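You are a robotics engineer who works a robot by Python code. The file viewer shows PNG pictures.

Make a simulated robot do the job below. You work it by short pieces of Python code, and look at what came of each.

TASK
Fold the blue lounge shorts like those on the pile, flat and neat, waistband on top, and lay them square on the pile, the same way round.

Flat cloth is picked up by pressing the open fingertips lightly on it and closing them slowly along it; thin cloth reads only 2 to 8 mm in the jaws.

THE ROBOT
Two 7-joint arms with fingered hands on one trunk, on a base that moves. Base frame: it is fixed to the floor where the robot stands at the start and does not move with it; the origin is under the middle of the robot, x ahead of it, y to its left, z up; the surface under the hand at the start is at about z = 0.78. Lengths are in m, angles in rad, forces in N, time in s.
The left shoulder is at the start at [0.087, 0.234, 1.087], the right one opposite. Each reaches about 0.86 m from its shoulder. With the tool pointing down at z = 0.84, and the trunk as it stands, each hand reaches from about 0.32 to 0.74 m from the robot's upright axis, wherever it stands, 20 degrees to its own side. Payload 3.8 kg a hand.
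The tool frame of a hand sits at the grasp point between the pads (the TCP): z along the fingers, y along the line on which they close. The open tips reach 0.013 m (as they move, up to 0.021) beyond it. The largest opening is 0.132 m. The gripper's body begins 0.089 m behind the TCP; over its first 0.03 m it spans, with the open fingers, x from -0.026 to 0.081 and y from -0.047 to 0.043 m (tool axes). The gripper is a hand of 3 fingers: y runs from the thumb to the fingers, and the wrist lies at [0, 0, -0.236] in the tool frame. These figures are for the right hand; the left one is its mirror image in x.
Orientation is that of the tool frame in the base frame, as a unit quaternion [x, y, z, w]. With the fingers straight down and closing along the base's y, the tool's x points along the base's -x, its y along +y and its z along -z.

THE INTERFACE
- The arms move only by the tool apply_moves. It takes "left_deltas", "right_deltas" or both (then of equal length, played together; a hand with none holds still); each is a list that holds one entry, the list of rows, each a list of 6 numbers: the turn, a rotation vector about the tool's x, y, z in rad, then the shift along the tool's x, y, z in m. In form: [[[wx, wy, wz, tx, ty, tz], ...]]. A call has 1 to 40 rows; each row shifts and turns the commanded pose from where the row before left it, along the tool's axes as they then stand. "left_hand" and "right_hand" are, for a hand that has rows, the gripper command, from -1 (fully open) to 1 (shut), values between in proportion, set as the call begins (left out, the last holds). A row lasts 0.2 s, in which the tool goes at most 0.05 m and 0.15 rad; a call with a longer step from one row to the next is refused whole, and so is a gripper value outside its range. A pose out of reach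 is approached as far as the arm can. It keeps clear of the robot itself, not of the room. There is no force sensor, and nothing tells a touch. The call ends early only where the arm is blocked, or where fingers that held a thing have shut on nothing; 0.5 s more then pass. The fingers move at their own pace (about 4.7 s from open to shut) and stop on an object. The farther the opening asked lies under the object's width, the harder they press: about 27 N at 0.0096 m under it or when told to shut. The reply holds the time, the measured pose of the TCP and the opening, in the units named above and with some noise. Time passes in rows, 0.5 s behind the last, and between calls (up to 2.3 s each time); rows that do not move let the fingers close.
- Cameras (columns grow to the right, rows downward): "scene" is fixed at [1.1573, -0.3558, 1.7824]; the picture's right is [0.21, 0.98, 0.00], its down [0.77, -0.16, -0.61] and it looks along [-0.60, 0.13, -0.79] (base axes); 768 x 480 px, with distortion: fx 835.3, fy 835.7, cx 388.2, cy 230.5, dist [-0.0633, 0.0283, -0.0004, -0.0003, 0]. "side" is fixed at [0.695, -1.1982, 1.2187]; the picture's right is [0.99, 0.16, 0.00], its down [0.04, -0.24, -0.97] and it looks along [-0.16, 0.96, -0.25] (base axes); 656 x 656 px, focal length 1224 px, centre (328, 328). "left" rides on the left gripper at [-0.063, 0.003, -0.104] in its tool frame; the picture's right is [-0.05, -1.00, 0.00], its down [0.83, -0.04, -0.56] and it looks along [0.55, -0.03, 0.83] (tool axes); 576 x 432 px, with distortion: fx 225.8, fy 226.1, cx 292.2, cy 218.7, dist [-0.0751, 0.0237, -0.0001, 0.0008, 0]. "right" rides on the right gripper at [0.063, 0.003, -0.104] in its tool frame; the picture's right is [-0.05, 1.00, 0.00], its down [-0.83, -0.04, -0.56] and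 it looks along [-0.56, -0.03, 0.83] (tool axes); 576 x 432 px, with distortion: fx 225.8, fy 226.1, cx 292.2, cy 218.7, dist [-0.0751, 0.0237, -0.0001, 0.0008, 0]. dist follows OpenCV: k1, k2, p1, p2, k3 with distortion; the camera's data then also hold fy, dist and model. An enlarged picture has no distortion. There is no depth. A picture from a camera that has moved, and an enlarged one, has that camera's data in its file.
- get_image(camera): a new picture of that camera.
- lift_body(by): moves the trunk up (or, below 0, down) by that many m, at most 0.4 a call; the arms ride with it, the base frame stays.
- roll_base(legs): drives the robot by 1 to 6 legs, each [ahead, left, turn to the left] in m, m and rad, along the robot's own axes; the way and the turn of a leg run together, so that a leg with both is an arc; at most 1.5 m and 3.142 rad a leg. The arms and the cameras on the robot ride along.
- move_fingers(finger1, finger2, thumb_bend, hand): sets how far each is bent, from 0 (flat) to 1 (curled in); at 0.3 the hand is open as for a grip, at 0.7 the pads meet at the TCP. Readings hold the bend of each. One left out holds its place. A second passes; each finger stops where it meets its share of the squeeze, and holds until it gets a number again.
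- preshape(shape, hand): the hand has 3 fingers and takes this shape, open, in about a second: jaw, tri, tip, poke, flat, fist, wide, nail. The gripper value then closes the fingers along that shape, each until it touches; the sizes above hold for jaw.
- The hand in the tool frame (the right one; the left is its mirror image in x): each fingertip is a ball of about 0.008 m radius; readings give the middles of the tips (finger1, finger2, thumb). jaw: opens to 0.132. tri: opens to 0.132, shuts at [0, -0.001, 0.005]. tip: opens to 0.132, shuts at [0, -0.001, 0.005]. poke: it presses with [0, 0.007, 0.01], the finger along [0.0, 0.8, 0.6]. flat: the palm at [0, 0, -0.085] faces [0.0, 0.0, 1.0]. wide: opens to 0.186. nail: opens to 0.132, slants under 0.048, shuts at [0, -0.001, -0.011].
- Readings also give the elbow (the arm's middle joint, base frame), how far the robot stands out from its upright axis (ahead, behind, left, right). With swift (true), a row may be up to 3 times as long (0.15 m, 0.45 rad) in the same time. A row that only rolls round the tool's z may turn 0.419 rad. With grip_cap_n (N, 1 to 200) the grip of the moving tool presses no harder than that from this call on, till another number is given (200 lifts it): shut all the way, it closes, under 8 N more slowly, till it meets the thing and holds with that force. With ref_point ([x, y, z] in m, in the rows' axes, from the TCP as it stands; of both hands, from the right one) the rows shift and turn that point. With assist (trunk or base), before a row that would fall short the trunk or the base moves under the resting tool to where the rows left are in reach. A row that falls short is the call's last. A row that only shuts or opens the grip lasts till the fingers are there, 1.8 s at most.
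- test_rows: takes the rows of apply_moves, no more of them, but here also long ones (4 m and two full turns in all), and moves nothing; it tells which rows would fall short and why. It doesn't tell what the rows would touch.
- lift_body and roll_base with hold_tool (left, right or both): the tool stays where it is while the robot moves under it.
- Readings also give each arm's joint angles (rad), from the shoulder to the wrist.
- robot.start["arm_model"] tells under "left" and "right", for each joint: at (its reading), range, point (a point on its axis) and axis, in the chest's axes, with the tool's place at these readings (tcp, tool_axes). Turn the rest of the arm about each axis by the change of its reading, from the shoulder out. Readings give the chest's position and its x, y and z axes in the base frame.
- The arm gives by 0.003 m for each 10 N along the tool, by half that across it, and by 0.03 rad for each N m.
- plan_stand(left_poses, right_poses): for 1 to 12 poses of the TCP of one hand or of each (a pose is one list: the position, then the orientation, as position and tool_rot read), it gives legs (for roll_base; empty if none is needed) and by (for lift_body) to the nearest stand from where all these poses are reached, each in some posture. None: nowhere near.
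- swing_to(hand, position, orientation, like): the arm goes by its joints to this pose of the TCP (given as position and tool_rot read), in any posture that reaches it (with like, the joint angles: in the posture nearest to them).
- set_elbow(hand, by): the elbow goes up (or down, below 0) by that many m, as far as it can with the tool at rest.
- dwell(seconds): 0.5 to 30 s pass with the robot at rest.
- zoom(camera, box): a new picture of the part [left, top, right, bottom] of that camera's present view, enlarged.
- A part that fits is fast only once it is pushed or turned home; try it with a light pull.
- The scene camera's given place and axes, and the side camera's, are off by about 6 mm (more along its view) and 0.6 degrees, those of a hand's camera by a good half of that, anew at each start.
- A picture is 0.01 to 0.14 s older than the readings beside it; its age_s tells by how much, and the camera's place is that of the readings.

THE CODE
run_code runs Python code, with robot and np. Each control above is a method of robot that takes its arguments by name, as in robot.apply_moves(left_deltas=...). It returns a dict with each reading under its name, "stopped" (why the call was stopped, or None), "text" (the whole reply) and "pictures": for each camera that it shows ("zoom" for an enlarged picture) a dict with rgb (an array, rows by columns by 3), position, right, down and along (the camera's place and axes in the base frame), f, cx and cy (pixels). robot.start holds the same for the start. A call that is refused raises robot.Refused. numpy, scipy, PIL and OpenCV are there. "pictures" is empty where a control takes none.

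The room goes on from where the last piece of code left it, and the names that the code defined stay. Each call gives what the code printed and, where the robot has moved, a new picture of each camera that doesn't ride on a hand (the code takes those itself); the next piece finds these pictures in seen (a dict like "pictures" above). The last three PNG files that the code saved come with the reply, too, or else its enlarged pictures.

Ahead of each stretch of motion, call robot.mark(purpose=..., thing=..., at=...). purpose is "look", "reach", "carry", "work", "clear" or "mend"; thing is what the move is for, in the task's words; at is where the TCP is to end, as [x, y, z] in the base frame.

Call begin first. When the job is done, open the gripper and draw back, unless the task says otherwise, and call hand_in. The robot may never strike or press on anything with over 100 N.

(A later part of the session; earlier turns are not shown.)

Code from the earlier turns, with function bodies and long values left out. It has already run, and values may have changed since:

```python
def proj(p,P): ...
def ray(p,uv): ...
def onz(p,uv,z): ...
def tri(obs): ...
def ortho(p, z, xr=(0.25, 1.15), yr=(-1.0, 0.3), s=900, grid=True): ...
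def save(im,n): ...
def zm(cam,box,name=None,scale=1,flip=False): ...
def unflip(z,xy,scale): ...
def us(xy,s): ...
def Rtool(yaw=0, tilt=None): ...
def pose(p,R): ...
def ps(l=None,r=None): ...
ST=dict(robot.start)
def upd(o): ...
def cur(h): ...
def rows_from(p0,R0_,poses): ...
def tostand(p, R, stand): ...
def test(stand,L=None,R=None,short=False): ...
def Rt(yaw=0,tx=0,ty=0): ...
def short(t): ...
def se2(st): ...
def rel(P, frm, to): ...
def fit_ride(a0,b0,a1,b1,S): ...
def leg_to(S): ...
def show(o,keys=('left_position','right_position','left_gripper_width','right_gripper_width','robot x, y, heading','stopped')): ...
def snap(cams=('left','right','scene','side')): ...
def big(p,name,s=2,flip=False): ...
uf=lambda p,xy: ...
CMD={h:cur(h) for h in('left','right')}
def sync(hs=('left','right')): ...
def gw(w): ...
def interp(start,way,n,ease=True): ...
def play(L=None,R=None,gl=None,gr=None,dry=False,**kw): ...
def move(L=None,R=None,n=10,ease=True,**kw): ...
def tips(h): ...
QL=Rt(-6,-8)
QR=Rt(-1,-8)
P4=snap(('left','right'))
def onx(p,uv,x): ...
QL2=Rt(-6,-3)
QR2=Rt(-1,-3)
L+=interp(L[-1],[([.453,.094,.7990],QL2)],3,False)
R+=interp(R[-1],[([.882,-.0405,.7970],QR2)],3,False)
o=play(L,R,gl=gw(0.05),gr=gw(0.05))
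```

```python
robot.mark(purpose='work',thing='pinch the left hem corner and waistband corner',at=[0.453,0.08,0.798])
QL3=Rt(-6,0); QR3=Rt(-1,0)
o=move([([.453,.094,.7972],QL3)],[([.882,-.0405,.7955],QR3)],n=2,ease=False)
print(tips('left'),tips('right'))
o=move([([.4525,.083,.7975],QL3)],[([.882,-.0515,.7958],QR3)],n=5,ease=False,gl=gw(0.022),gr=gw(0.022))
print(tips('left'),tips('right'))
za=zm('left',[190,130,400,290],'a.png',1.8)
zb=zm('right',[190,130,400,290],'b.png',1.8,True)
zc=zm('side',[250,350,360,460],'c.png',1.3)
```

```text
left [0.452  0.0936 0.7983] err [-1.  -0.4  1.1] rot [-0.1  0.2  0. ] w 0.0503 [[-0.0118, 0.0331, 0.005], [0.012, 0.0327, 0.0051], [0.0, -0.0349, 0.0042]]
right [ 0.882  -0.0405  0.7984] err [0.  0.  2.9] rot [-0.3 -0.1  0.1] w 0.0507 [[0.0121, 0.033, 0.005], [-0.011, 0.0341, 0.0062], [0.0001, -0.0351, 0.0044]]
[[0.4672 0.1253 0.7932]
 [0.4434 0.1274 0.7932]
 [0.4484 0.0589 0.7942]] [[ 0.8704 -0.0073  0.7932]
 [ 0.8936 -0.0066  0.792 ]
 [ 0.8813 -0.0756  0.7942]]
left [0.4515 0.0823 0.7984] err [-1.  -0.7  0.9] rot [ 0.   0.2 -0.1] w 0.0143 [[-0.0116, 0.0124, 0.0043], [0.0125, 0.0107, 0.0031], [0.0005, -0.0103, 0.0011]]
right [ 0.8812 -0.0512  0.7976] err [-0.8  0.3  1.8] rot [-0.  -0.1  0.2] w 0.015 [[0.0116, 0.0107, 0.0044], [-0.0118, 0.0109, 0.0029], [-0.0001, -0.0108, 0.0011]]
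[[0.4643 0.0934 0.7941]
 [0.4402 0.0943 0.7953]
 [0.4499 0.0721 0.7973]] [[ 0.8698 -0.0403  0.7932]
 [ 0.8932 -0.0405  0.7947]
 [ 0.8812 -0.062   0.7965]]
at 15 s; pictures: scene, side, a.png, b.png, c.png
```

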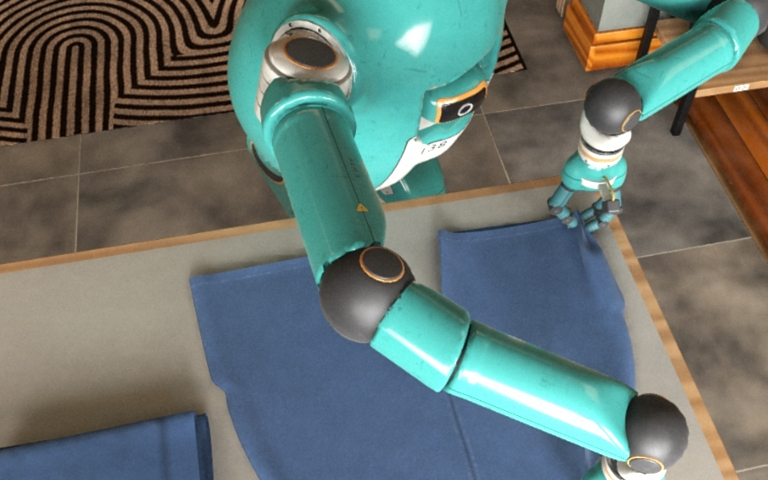

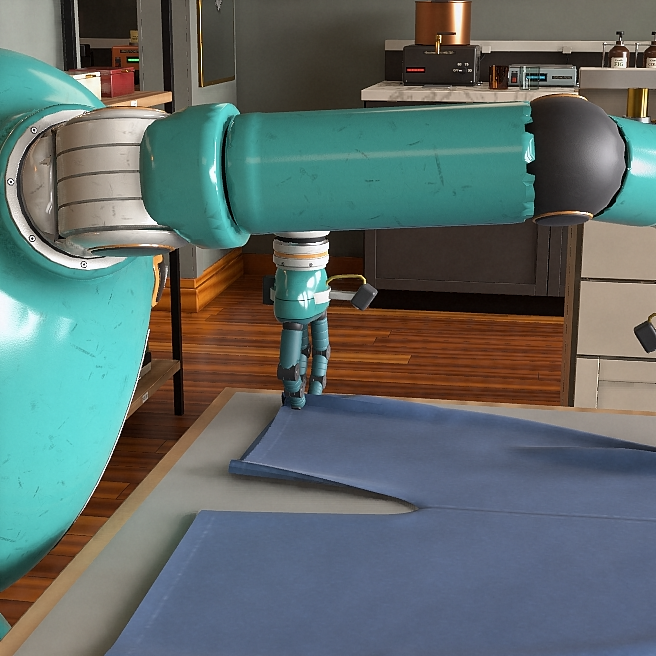

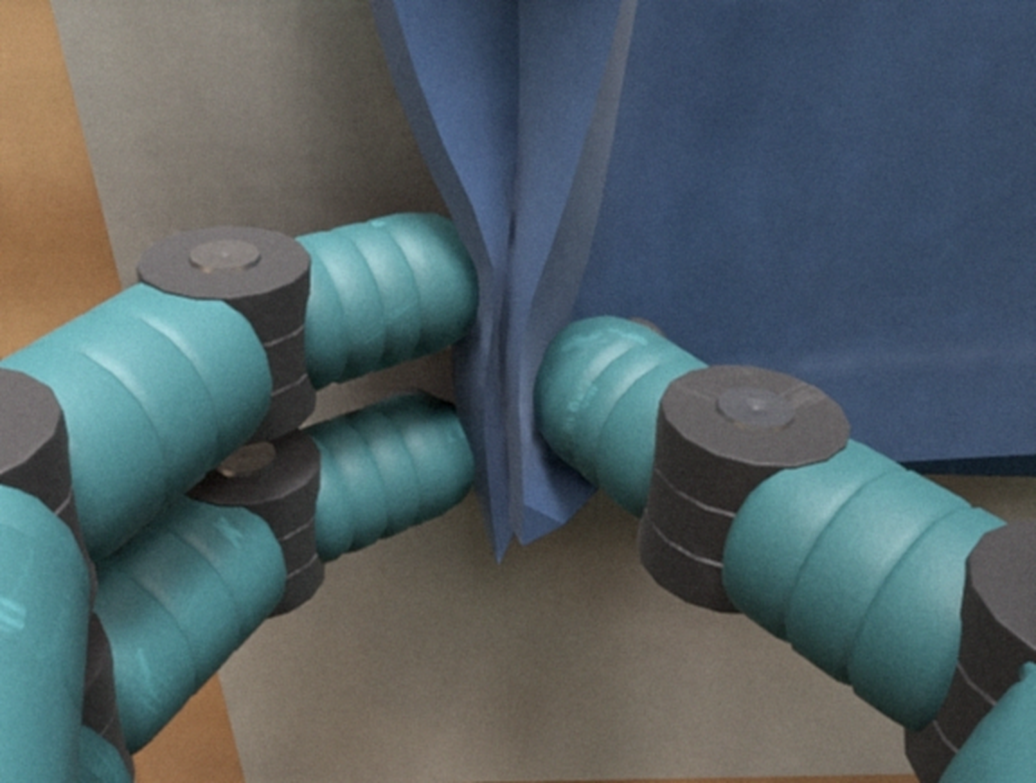

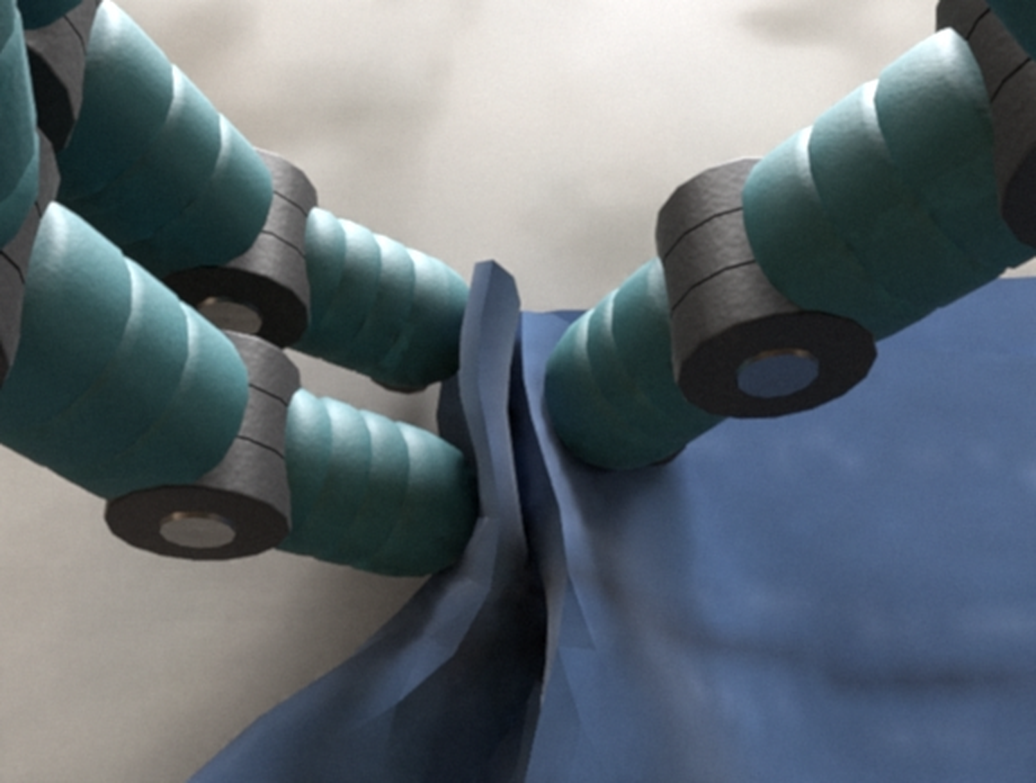

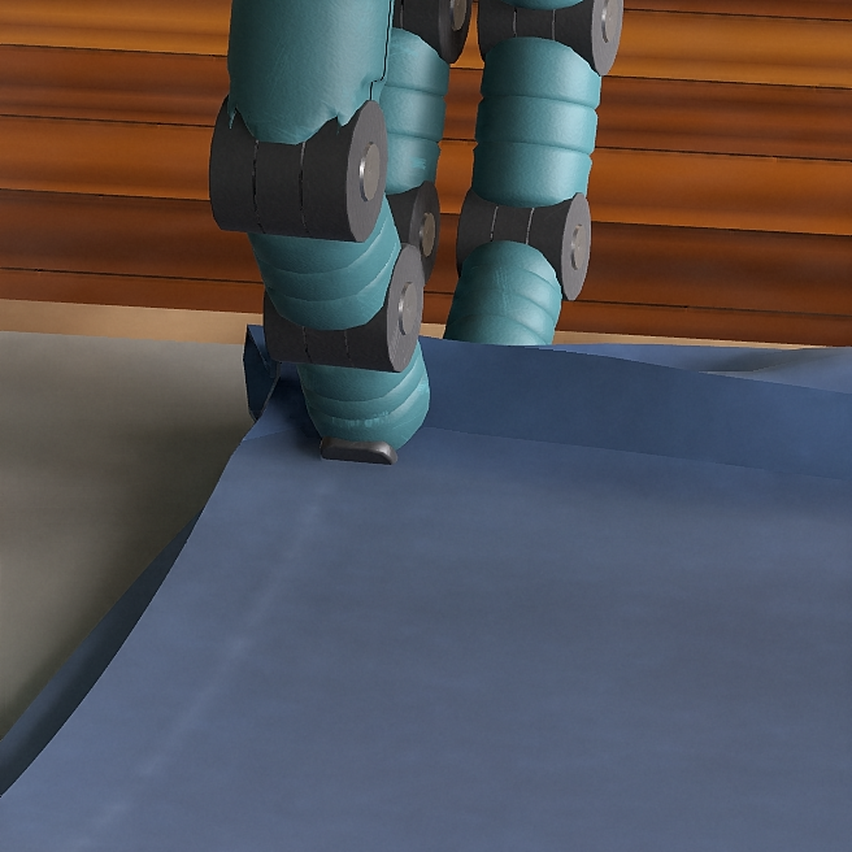

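```python
o=move([([.4525,.083,.7975],QL3)],[([.882,-.0515,.7958],QR3)],n=3,ease=False,gl=1,gr=1)
robot.mark(purpose='work',thing='fold the left half of the shorts over onto the right half',at=[0.45,-0.45,0.81])
o=move([([.4525,.075,.845],Rt(-6))],[([.882,-.056,.835],Rt(-2))],n=5)
P5=snap(('left','right'))
big(P5['left'],'a.png');big(P5['right'],'b.png',flip=True)
zc=zm('side',[220,320,480,580],'c.png',1.3)
```

```text
left [0.4515 0.0823 0.7985] err [-1.  -0.7  1. ] rot [-0.1  0.2  0. ] w 0.0092 [[-0.0122, 0.0092, 0.0046], [0.0124, 0.0074, 0.0035], [-0.0001, -0.0079, 0.0001]]
right [ 0.8812 -0.0516  0.7975] err [-0.8 -0.1  1.7] rot [-0.  -0.1  0.1] w 0.0102 [[0.0119, 0.0087, 0.0042], [-0.0115, 0.0076, 0.0021], [0.0008, -0.0075, 0.0006]]
left [0.4518 0.0752 0.8457] err [-0.7  0.2  0.7] rot [-0.1  0.2 -0.1] w 0.0085 [[-0.0122, 0.0092, 0.0046], [0.0124, 0.0074, 0.0035], [-0.0002, -0.0067, 0.001]]
right [ 0.8819 -0.0563  0.8348] err [-0.1 -0.3 -0.2] rot [-0.  -0.1  0.1] w 0.0095 [[0.0119, 0.0087, 0.0042], [-0.0118, 0.0073, 0.0042], [0.0008, -0.0075, 0.0006]]
at 17 s; pictures: scene, side, a.png, b.png, c.png
```

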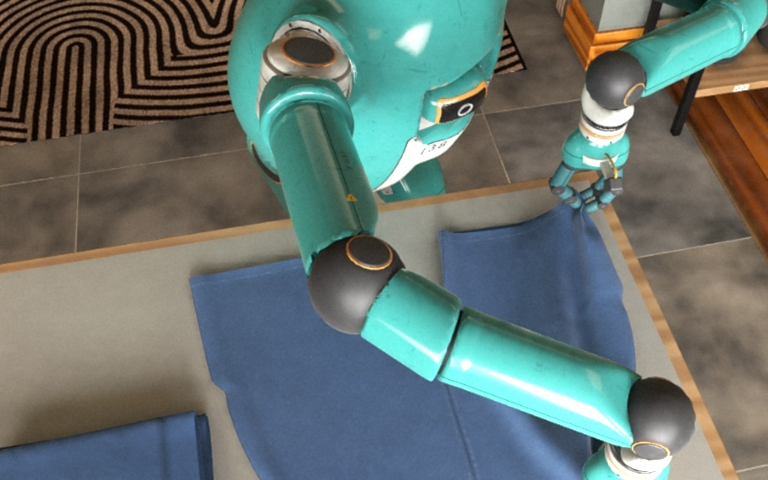

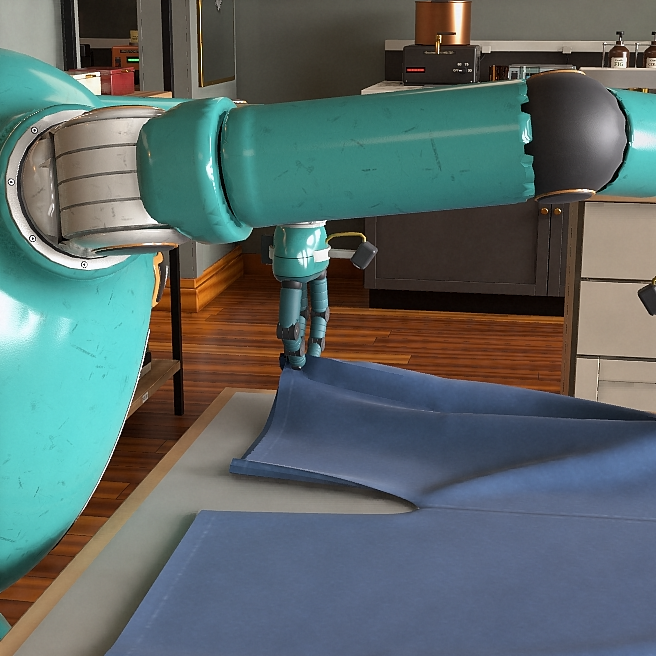

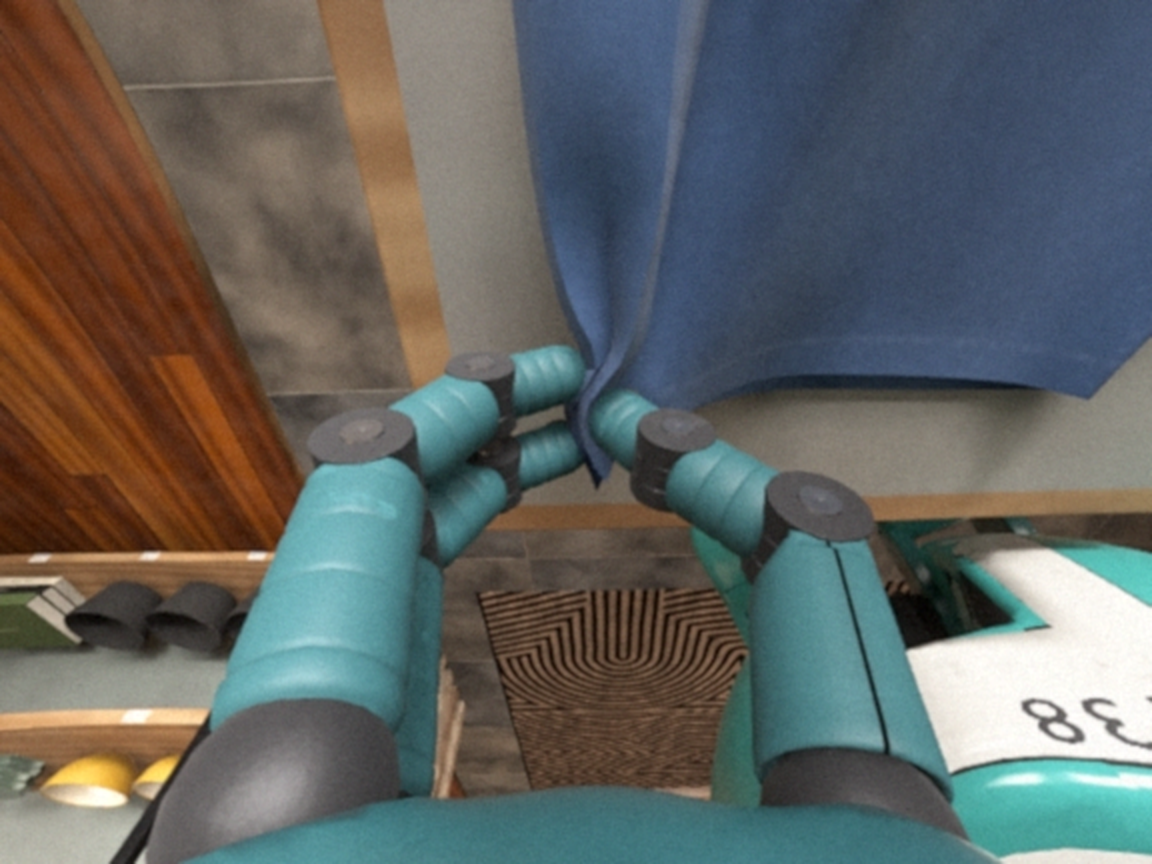

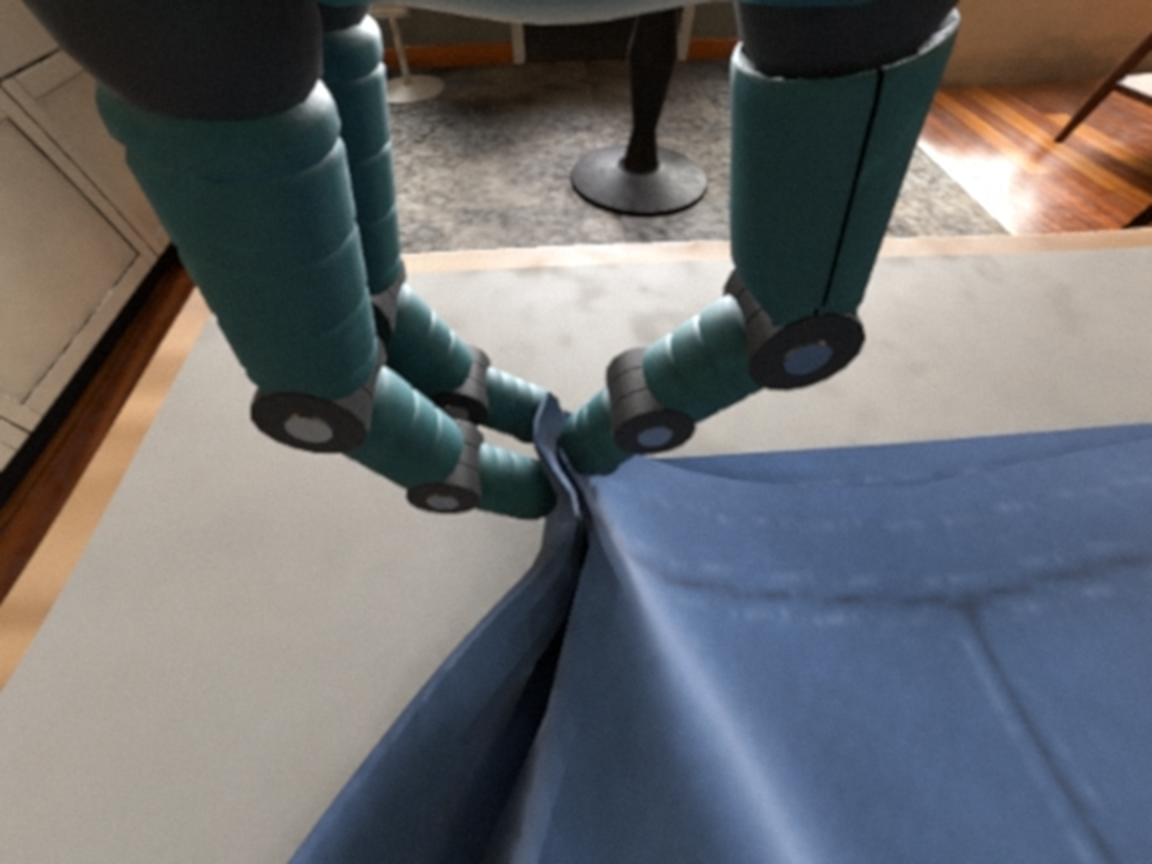

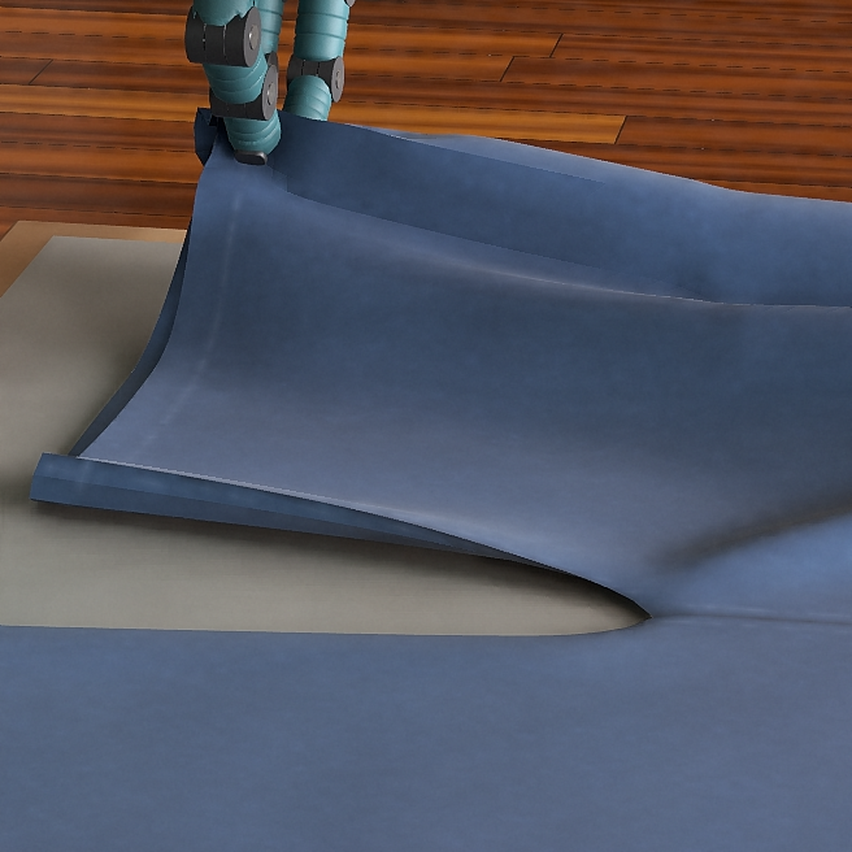

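```python
def stand(): 
    x,y,t=ST['robot x, y, heading']; return (x,y,np.degrees(t))
Sa=stand(); Sb=(Sa[0],Sa[1]-0.10,Sa[2])
Lw=[([.455,.055,.885],Rt(-6)),([.457,.015,.915],Rt(-6))]; Rw=[([.885,-.066,.85],Rt(-3)),([.888,-.08,.865],Rt(-5))]
Sc=fit_ride([.457,-.085],[.888,-.08],[.446,-.35],[.873,-.275],Sb); print(Sb,Sc)
L3=[([.447,-.45,.812],Rt(5)),([.447,-.50,.812],Rt(5))]; R3=[([.88,-.325,.812],Rt(0)),([.88,-.39,.812],Rt(0))]
print(short(test(None,Lw+[Lw[-1]]+rel(L3,Sc,Sa),Rw+rel([Rw[-1]],Sb,Sa)+rel(R3,Sc,Sa))))
```

```text
(0.186, -0.2643, np.float64(35.6379748571372)) (np.float64(0.20876251858727307), np.float64(-0.570510102224141), np.float64(44.9353656495356))
every row is in reach
at 17 s; pictures: scene, side
```

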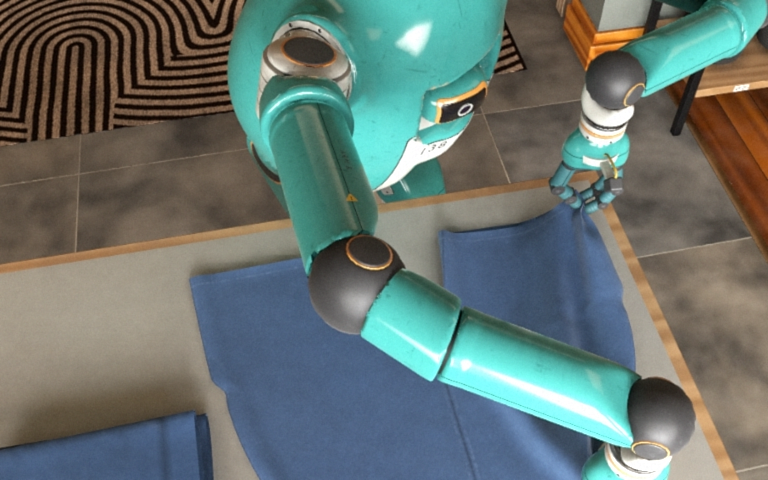

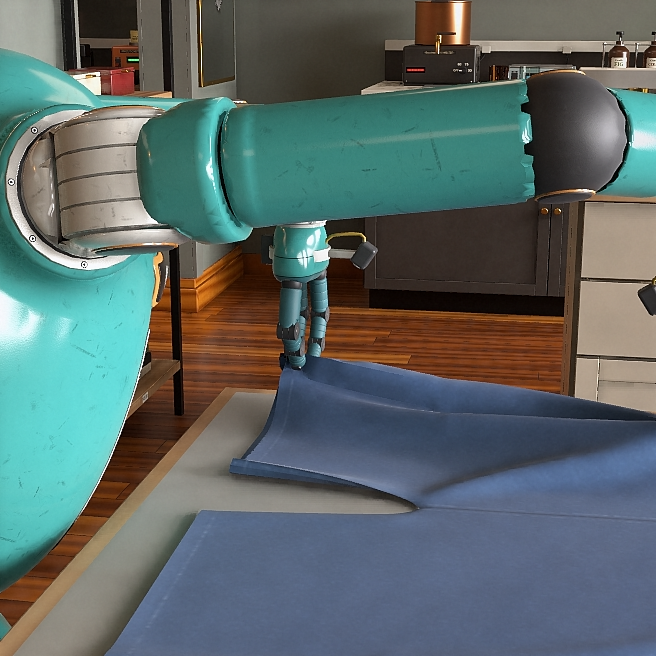

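```python
o=move(Lw,Rw,n=6)
P6=snap(('left','right'))
big(P6['left'],'a.png');big(P6['right'],'b.png',flip=True)
```

```text
left [0.4559 0.0137 0.9159] err [-1.1 -1.3  0.9] rot [-0.1  0.2  0. ] w 0.0082 [[-0.0122, 0.0092, 0.0046], [0.0124, 0.0074, 0.0035], [-0.0002, -0.0067, 0.001]]
right [ 0.8874 -0.0802  0.8648] err [-0.6 -0.2 -0.2] rot [ 0.1 -0.1  0.1] w 0.0095 [[0.0119, 0.0087, 0.0042], [-0.0118, 0.0073, 0.0042], [0.0008, -0.0075, 0.0006]]
at 20 s; pictures: scene, side, a.png, b.png
```

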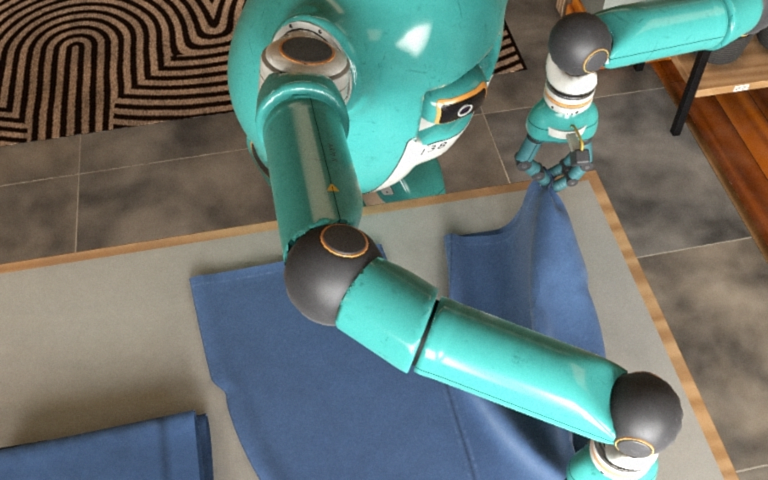

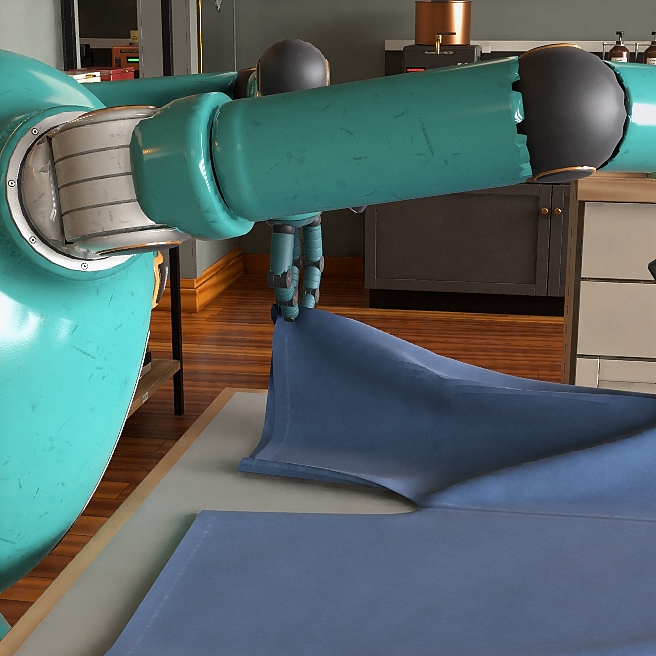

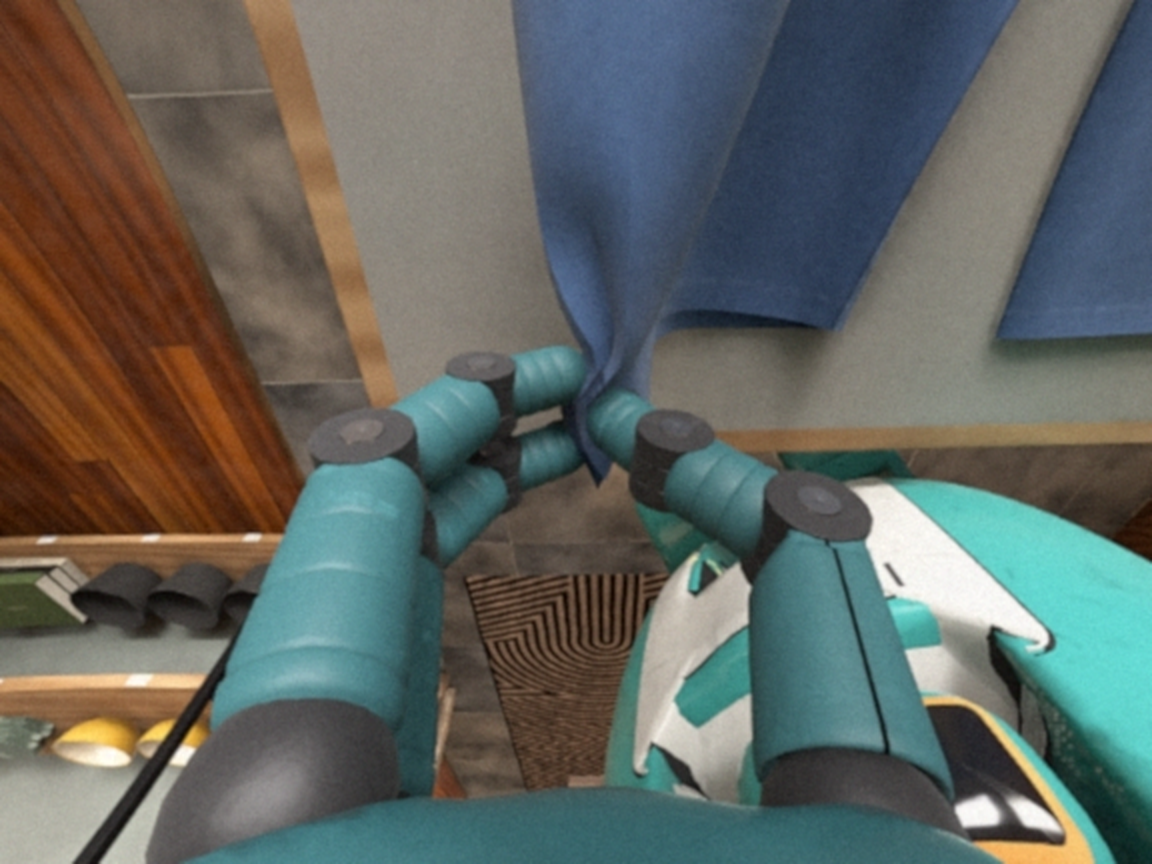

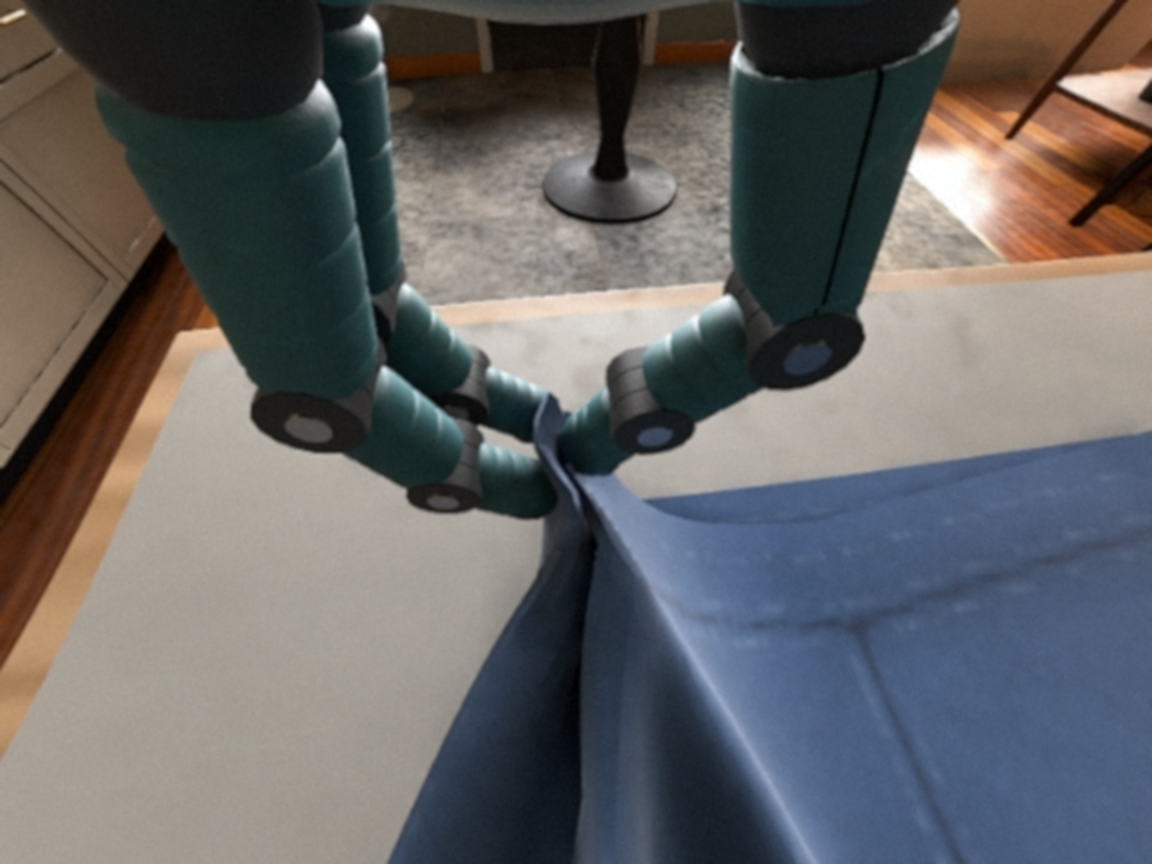

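```python
o=upd(robot.roll_base(legs=[leg_to(Sb)],hold_tool='right'));show(o)
sync()
pl,pr=cur('left')[0],cur('right')[0]
Sc=fit_ride(pl,pr,[.444,-.35],[.871,-.275],stand()); print(Sc)
if not o['stopped'] and Sc[0]<0.212:
    o=upd(robot.roll_base(legs=[leg_to(Sc)]));show(o)
    sync()
P7=snap(('left','right'))
big(P7['left'],'a.png');big(P7['right'],'b.png',flip=True)
```

```text
{'left_position': [0.4551, -0.0831, 0.9153], 'right_position': [0.8864, -0.0776, 0.8651], 'left_gripper_width': 0.0082, 'right_gripper_width': 0.0095, 'robot x, y, heading': [0.1828, -0.2635, 0.627], 'stopped': None}
(np.float64(0.20525118648833868), np.float64(-0.5715562403751252), np.float64(45.15589447991661))
{'left_position': [0.4413, -0.3213, 0.9152], 'right_position': [0.8665, -0.2514, 0.865], 'left_gripper_width': 0.0075, 'right_gripper_width': 0.0095, 'robot x, y, heading': [0.2021, -0.5383, 0.776], 'stopped': "stopped in leg 1: the robot was blocked (the scanner: something stands in the base's way); the commanded pose is now the measured one"}
at 30 s; pictures: scene, side, a.png, b.png
```

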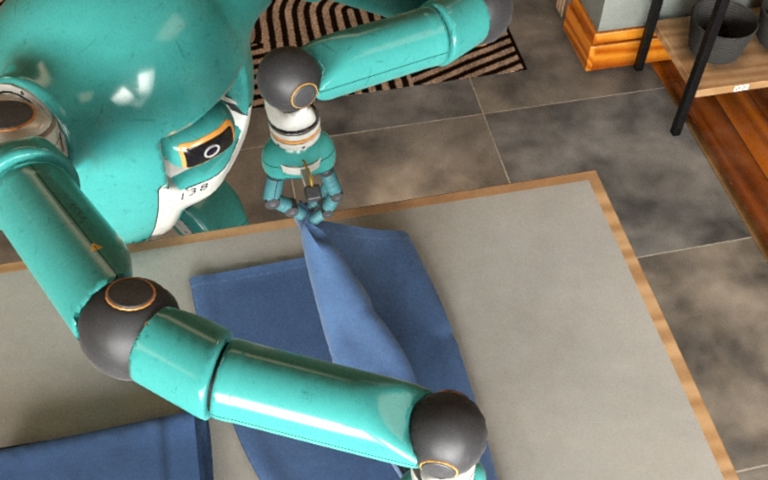

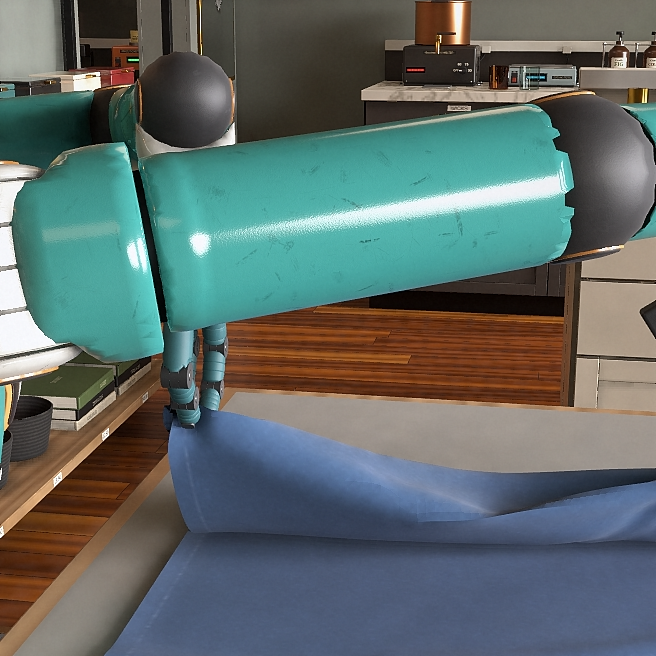

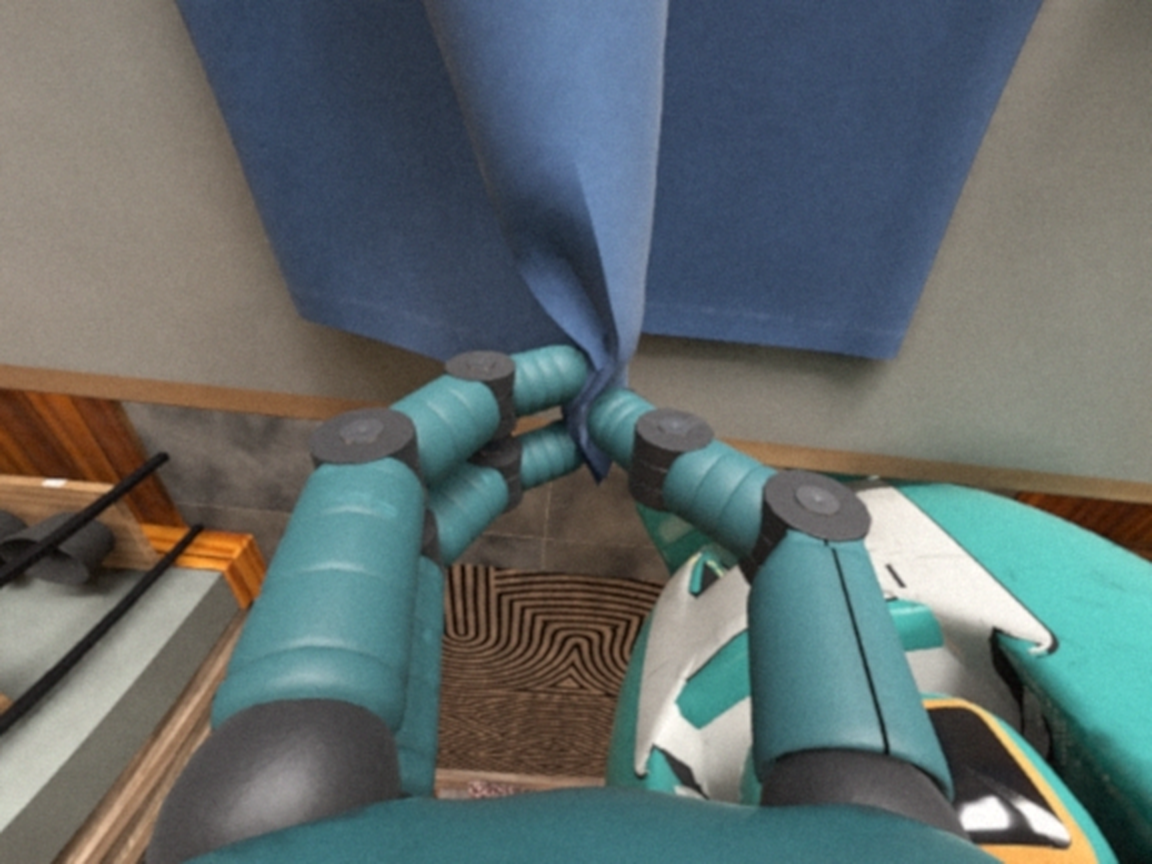

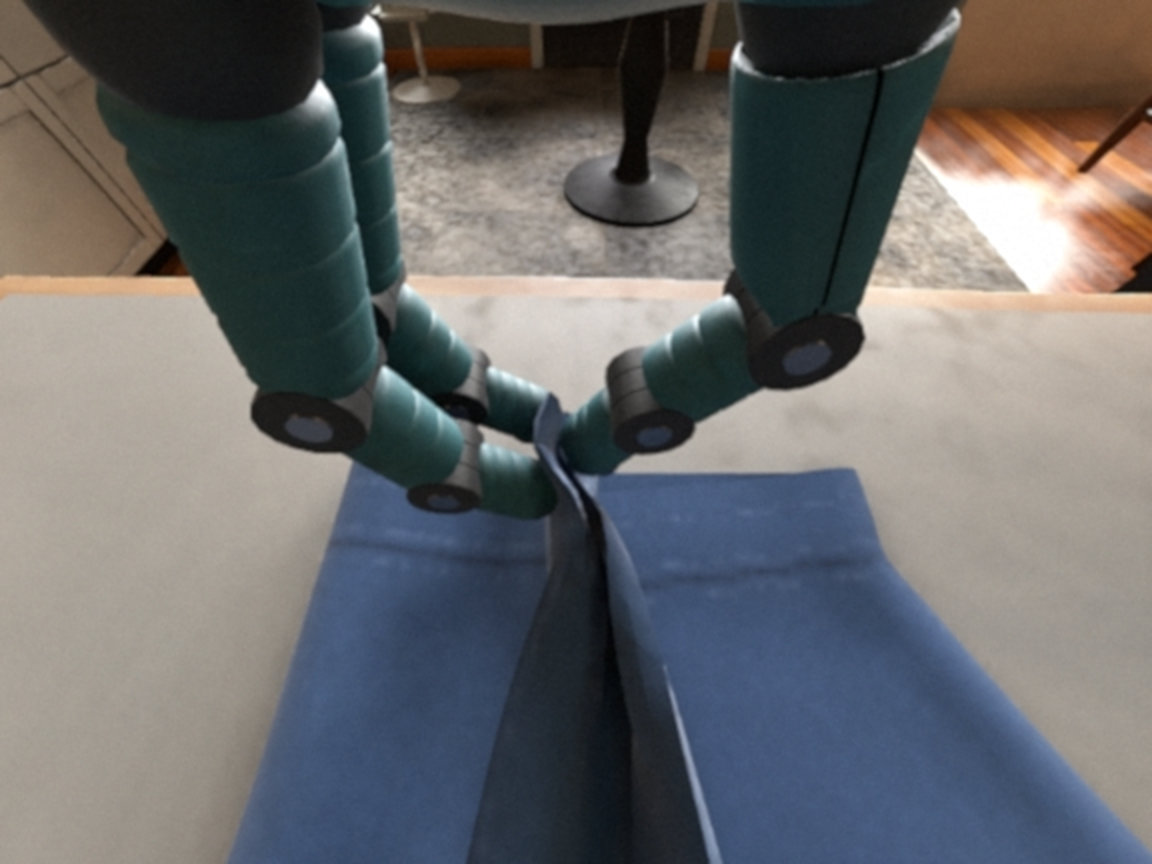

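```python
print(o['text'])
save(ortho(seen['scene'],0.79,xr=(0.3,1.0),yr=(-0.65,0.15),s=1200),'a.png')
save(ortho(P7['left'],0.79,xr=(0.3,1.0),yr=(-0.65,0.15),s=1200),'b.png')
save(ortho(P7['right'],0.79,xr=(0.3,1.0),yr=(-0.65,0.15),s=1200),'c.png')
L3=[([.447,-.40,.86],Rt(5)),([.449,-.455,.815],Rt(5)),([.449,-.50,.812],Rt(5))]; R3=[([.875,-.295,.84],Rt(0)),([.88,-.33,.815],Rt(0)),([.88,-.39,.812],Rt(0))]
print(short(test(None,L3,R3)))
```

```text
time_s: 30.0
left_position: [0.4413, -0.3213, 0.9152]
left_tool_rot: [-0.022, 1.0, -0.001, -0.002]
left_gripper_width: 0.0075
left_shape: jaw
left_bend: [0.7, 0.71, 0.69]
left_fingertips: [[-0.0122, 0.0092, 0.0046], [0.0124, 0.0074, 0.0035], [-0.0002, -0.0067, 0.001]]
left_joint angles: [1.99, 0.635, -1.091, 2.138, -1.428, 1.728, -0.349]
left_elbow: [0.3019, -0.0611, 1.101]
right_position: [0.8665, -0.2514, 0.865]
right_tool_rot: [-0.031, 1.0, 0.001, 0.0]
right_gripper_width: 0.0095
right_shape: jaw
right_bend: [0.7, 0.7, 0.68]
right_fingertips: [[0.0119, 0.0087, 0.0042], [-0.0118, 0.0073, 0.0042], [0.0008, -0.0075, 0.0006]]
right_joint angles: [2.049, 0.869, -1.627, 0.813, -1.271, 1.466, 2.642]
right_elbow: [0.7149, -0.5091, 1.1228]
trunk travel left (down, up): [-0.378, 0.104]
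robot x, y, heading: [0.2021, -0.5383, 0.776]
stands out: [0.73, 0.28, 0.34, 0.41]
chest position: [0.2281, -0.5125, 1.0775]
chest axes: [[0.6407, 0.6253, -0.4455], [-0.6985, 0.7156, 0.0], [0.3188, 0.3112, 0.8953]]
stopped in leg 1: the robot was blocked (the scanner: something stands in the base's way); the commanded pose is now the measured one
every row is in reach
at 30 s; pictures: scene, side, a.png, b.png, c.png
```

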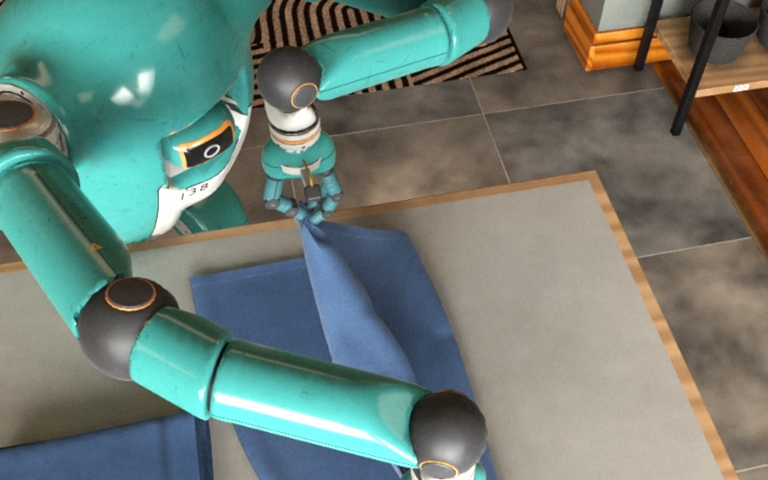

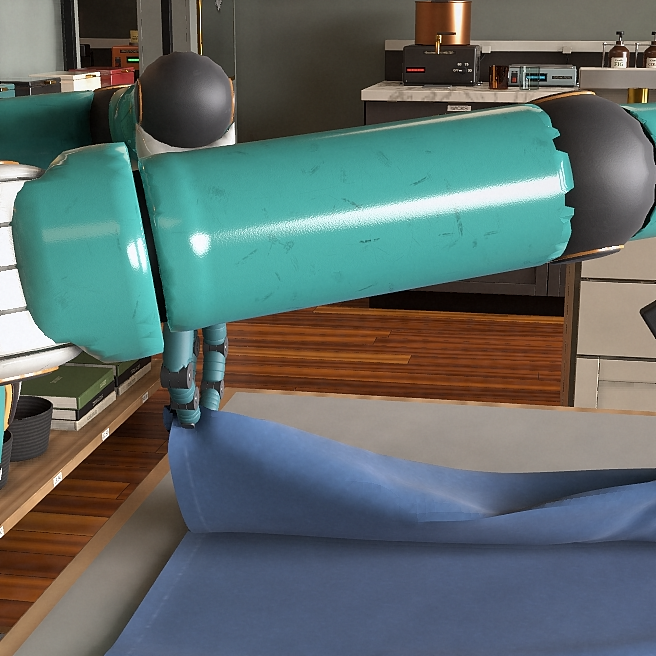

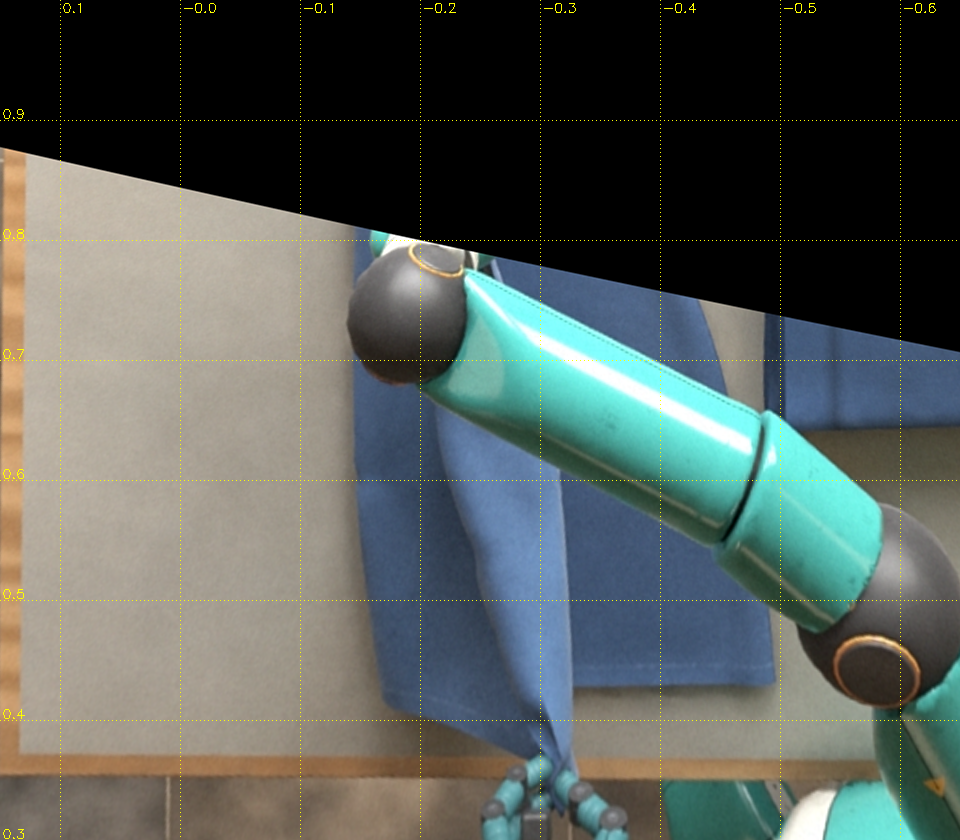

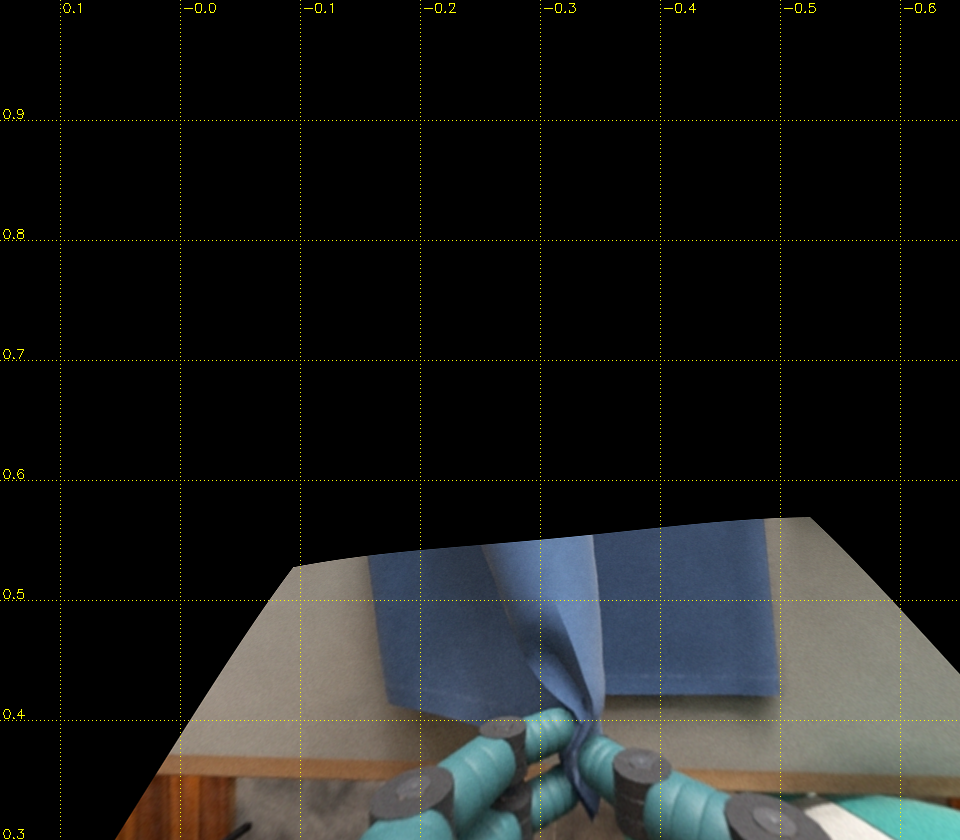

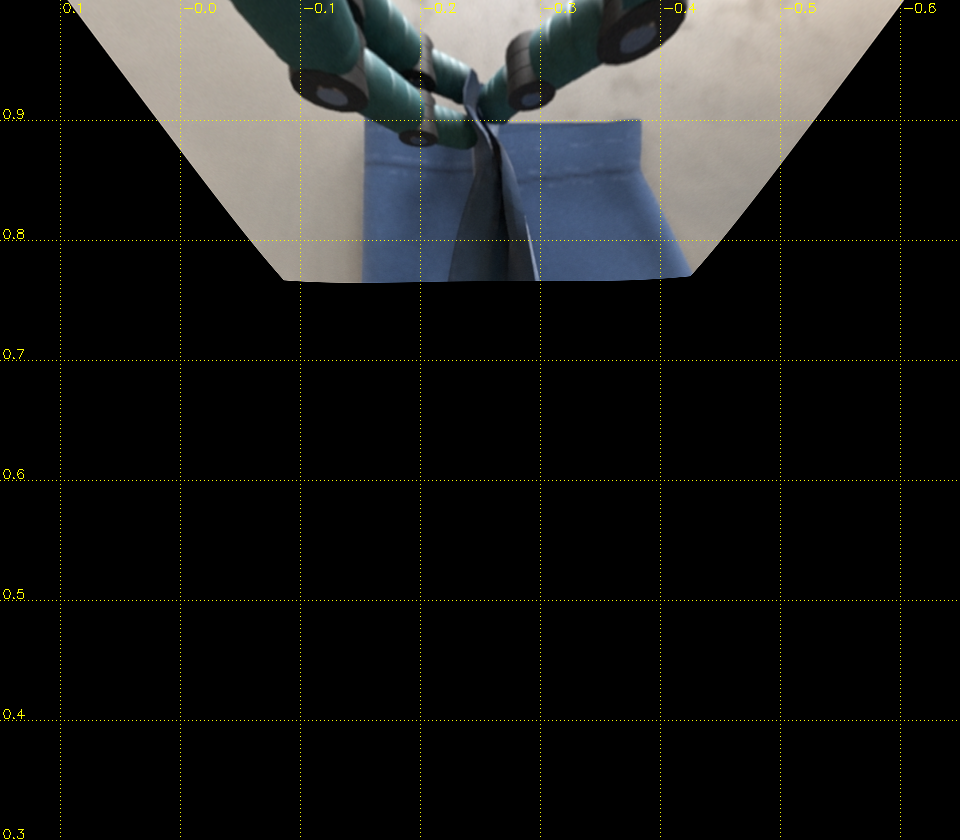

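```python
for tl,ty in [(25,15),(15,10),(10,5),(0,0)]:
    L3=[([.447,-.40,.862],Rt(5,tl/2,ty/2)),([.450,-.452,.822],Rt(5,tl,ty)),([.45,-.50,.815],Rt(5,tl,ty))]
    R3=[([.875,-.292,.845],Rt(0,15)),([.88,-.328,.822],Rt(0,30)),([.88,-.39,.815],Rt(0,30))]
    t=short(test(None,L3,R3)); print(tl,ty,t)
    if 'every row' in t: break
o=move(L3[:2],R3[:2],n=9)
P8=snap(('left','right'))
big(P8['left'],'a.png');big(P8['right'],'b.png',flip=True)
```

```text
25 15 every row is in reach
left [ 0.4497 -0.4517  0.8223] err [-0.3  0.3  0.3] rot [ 0.1 -0.1  0.3] w 0.0071 [[-0.0122, 0.0092, 0.0046], [0.0118, 0.0079, 0.0037], [0.0004, -0.0066, 0.0009]]
right [ 0.8802 -0.3287  0.8224] err [ 0.2 -0.7  0.4] rot [ 0.  -0.1 -0.1] w 0.0092 [[0.0119, 0.0087, 0.0042], [-0.0118, 0.0073, 0.0042], [0.0008, -0.0075, 0.0006]]
at 32 s; pictures: scene, side, a.png, b.png
```

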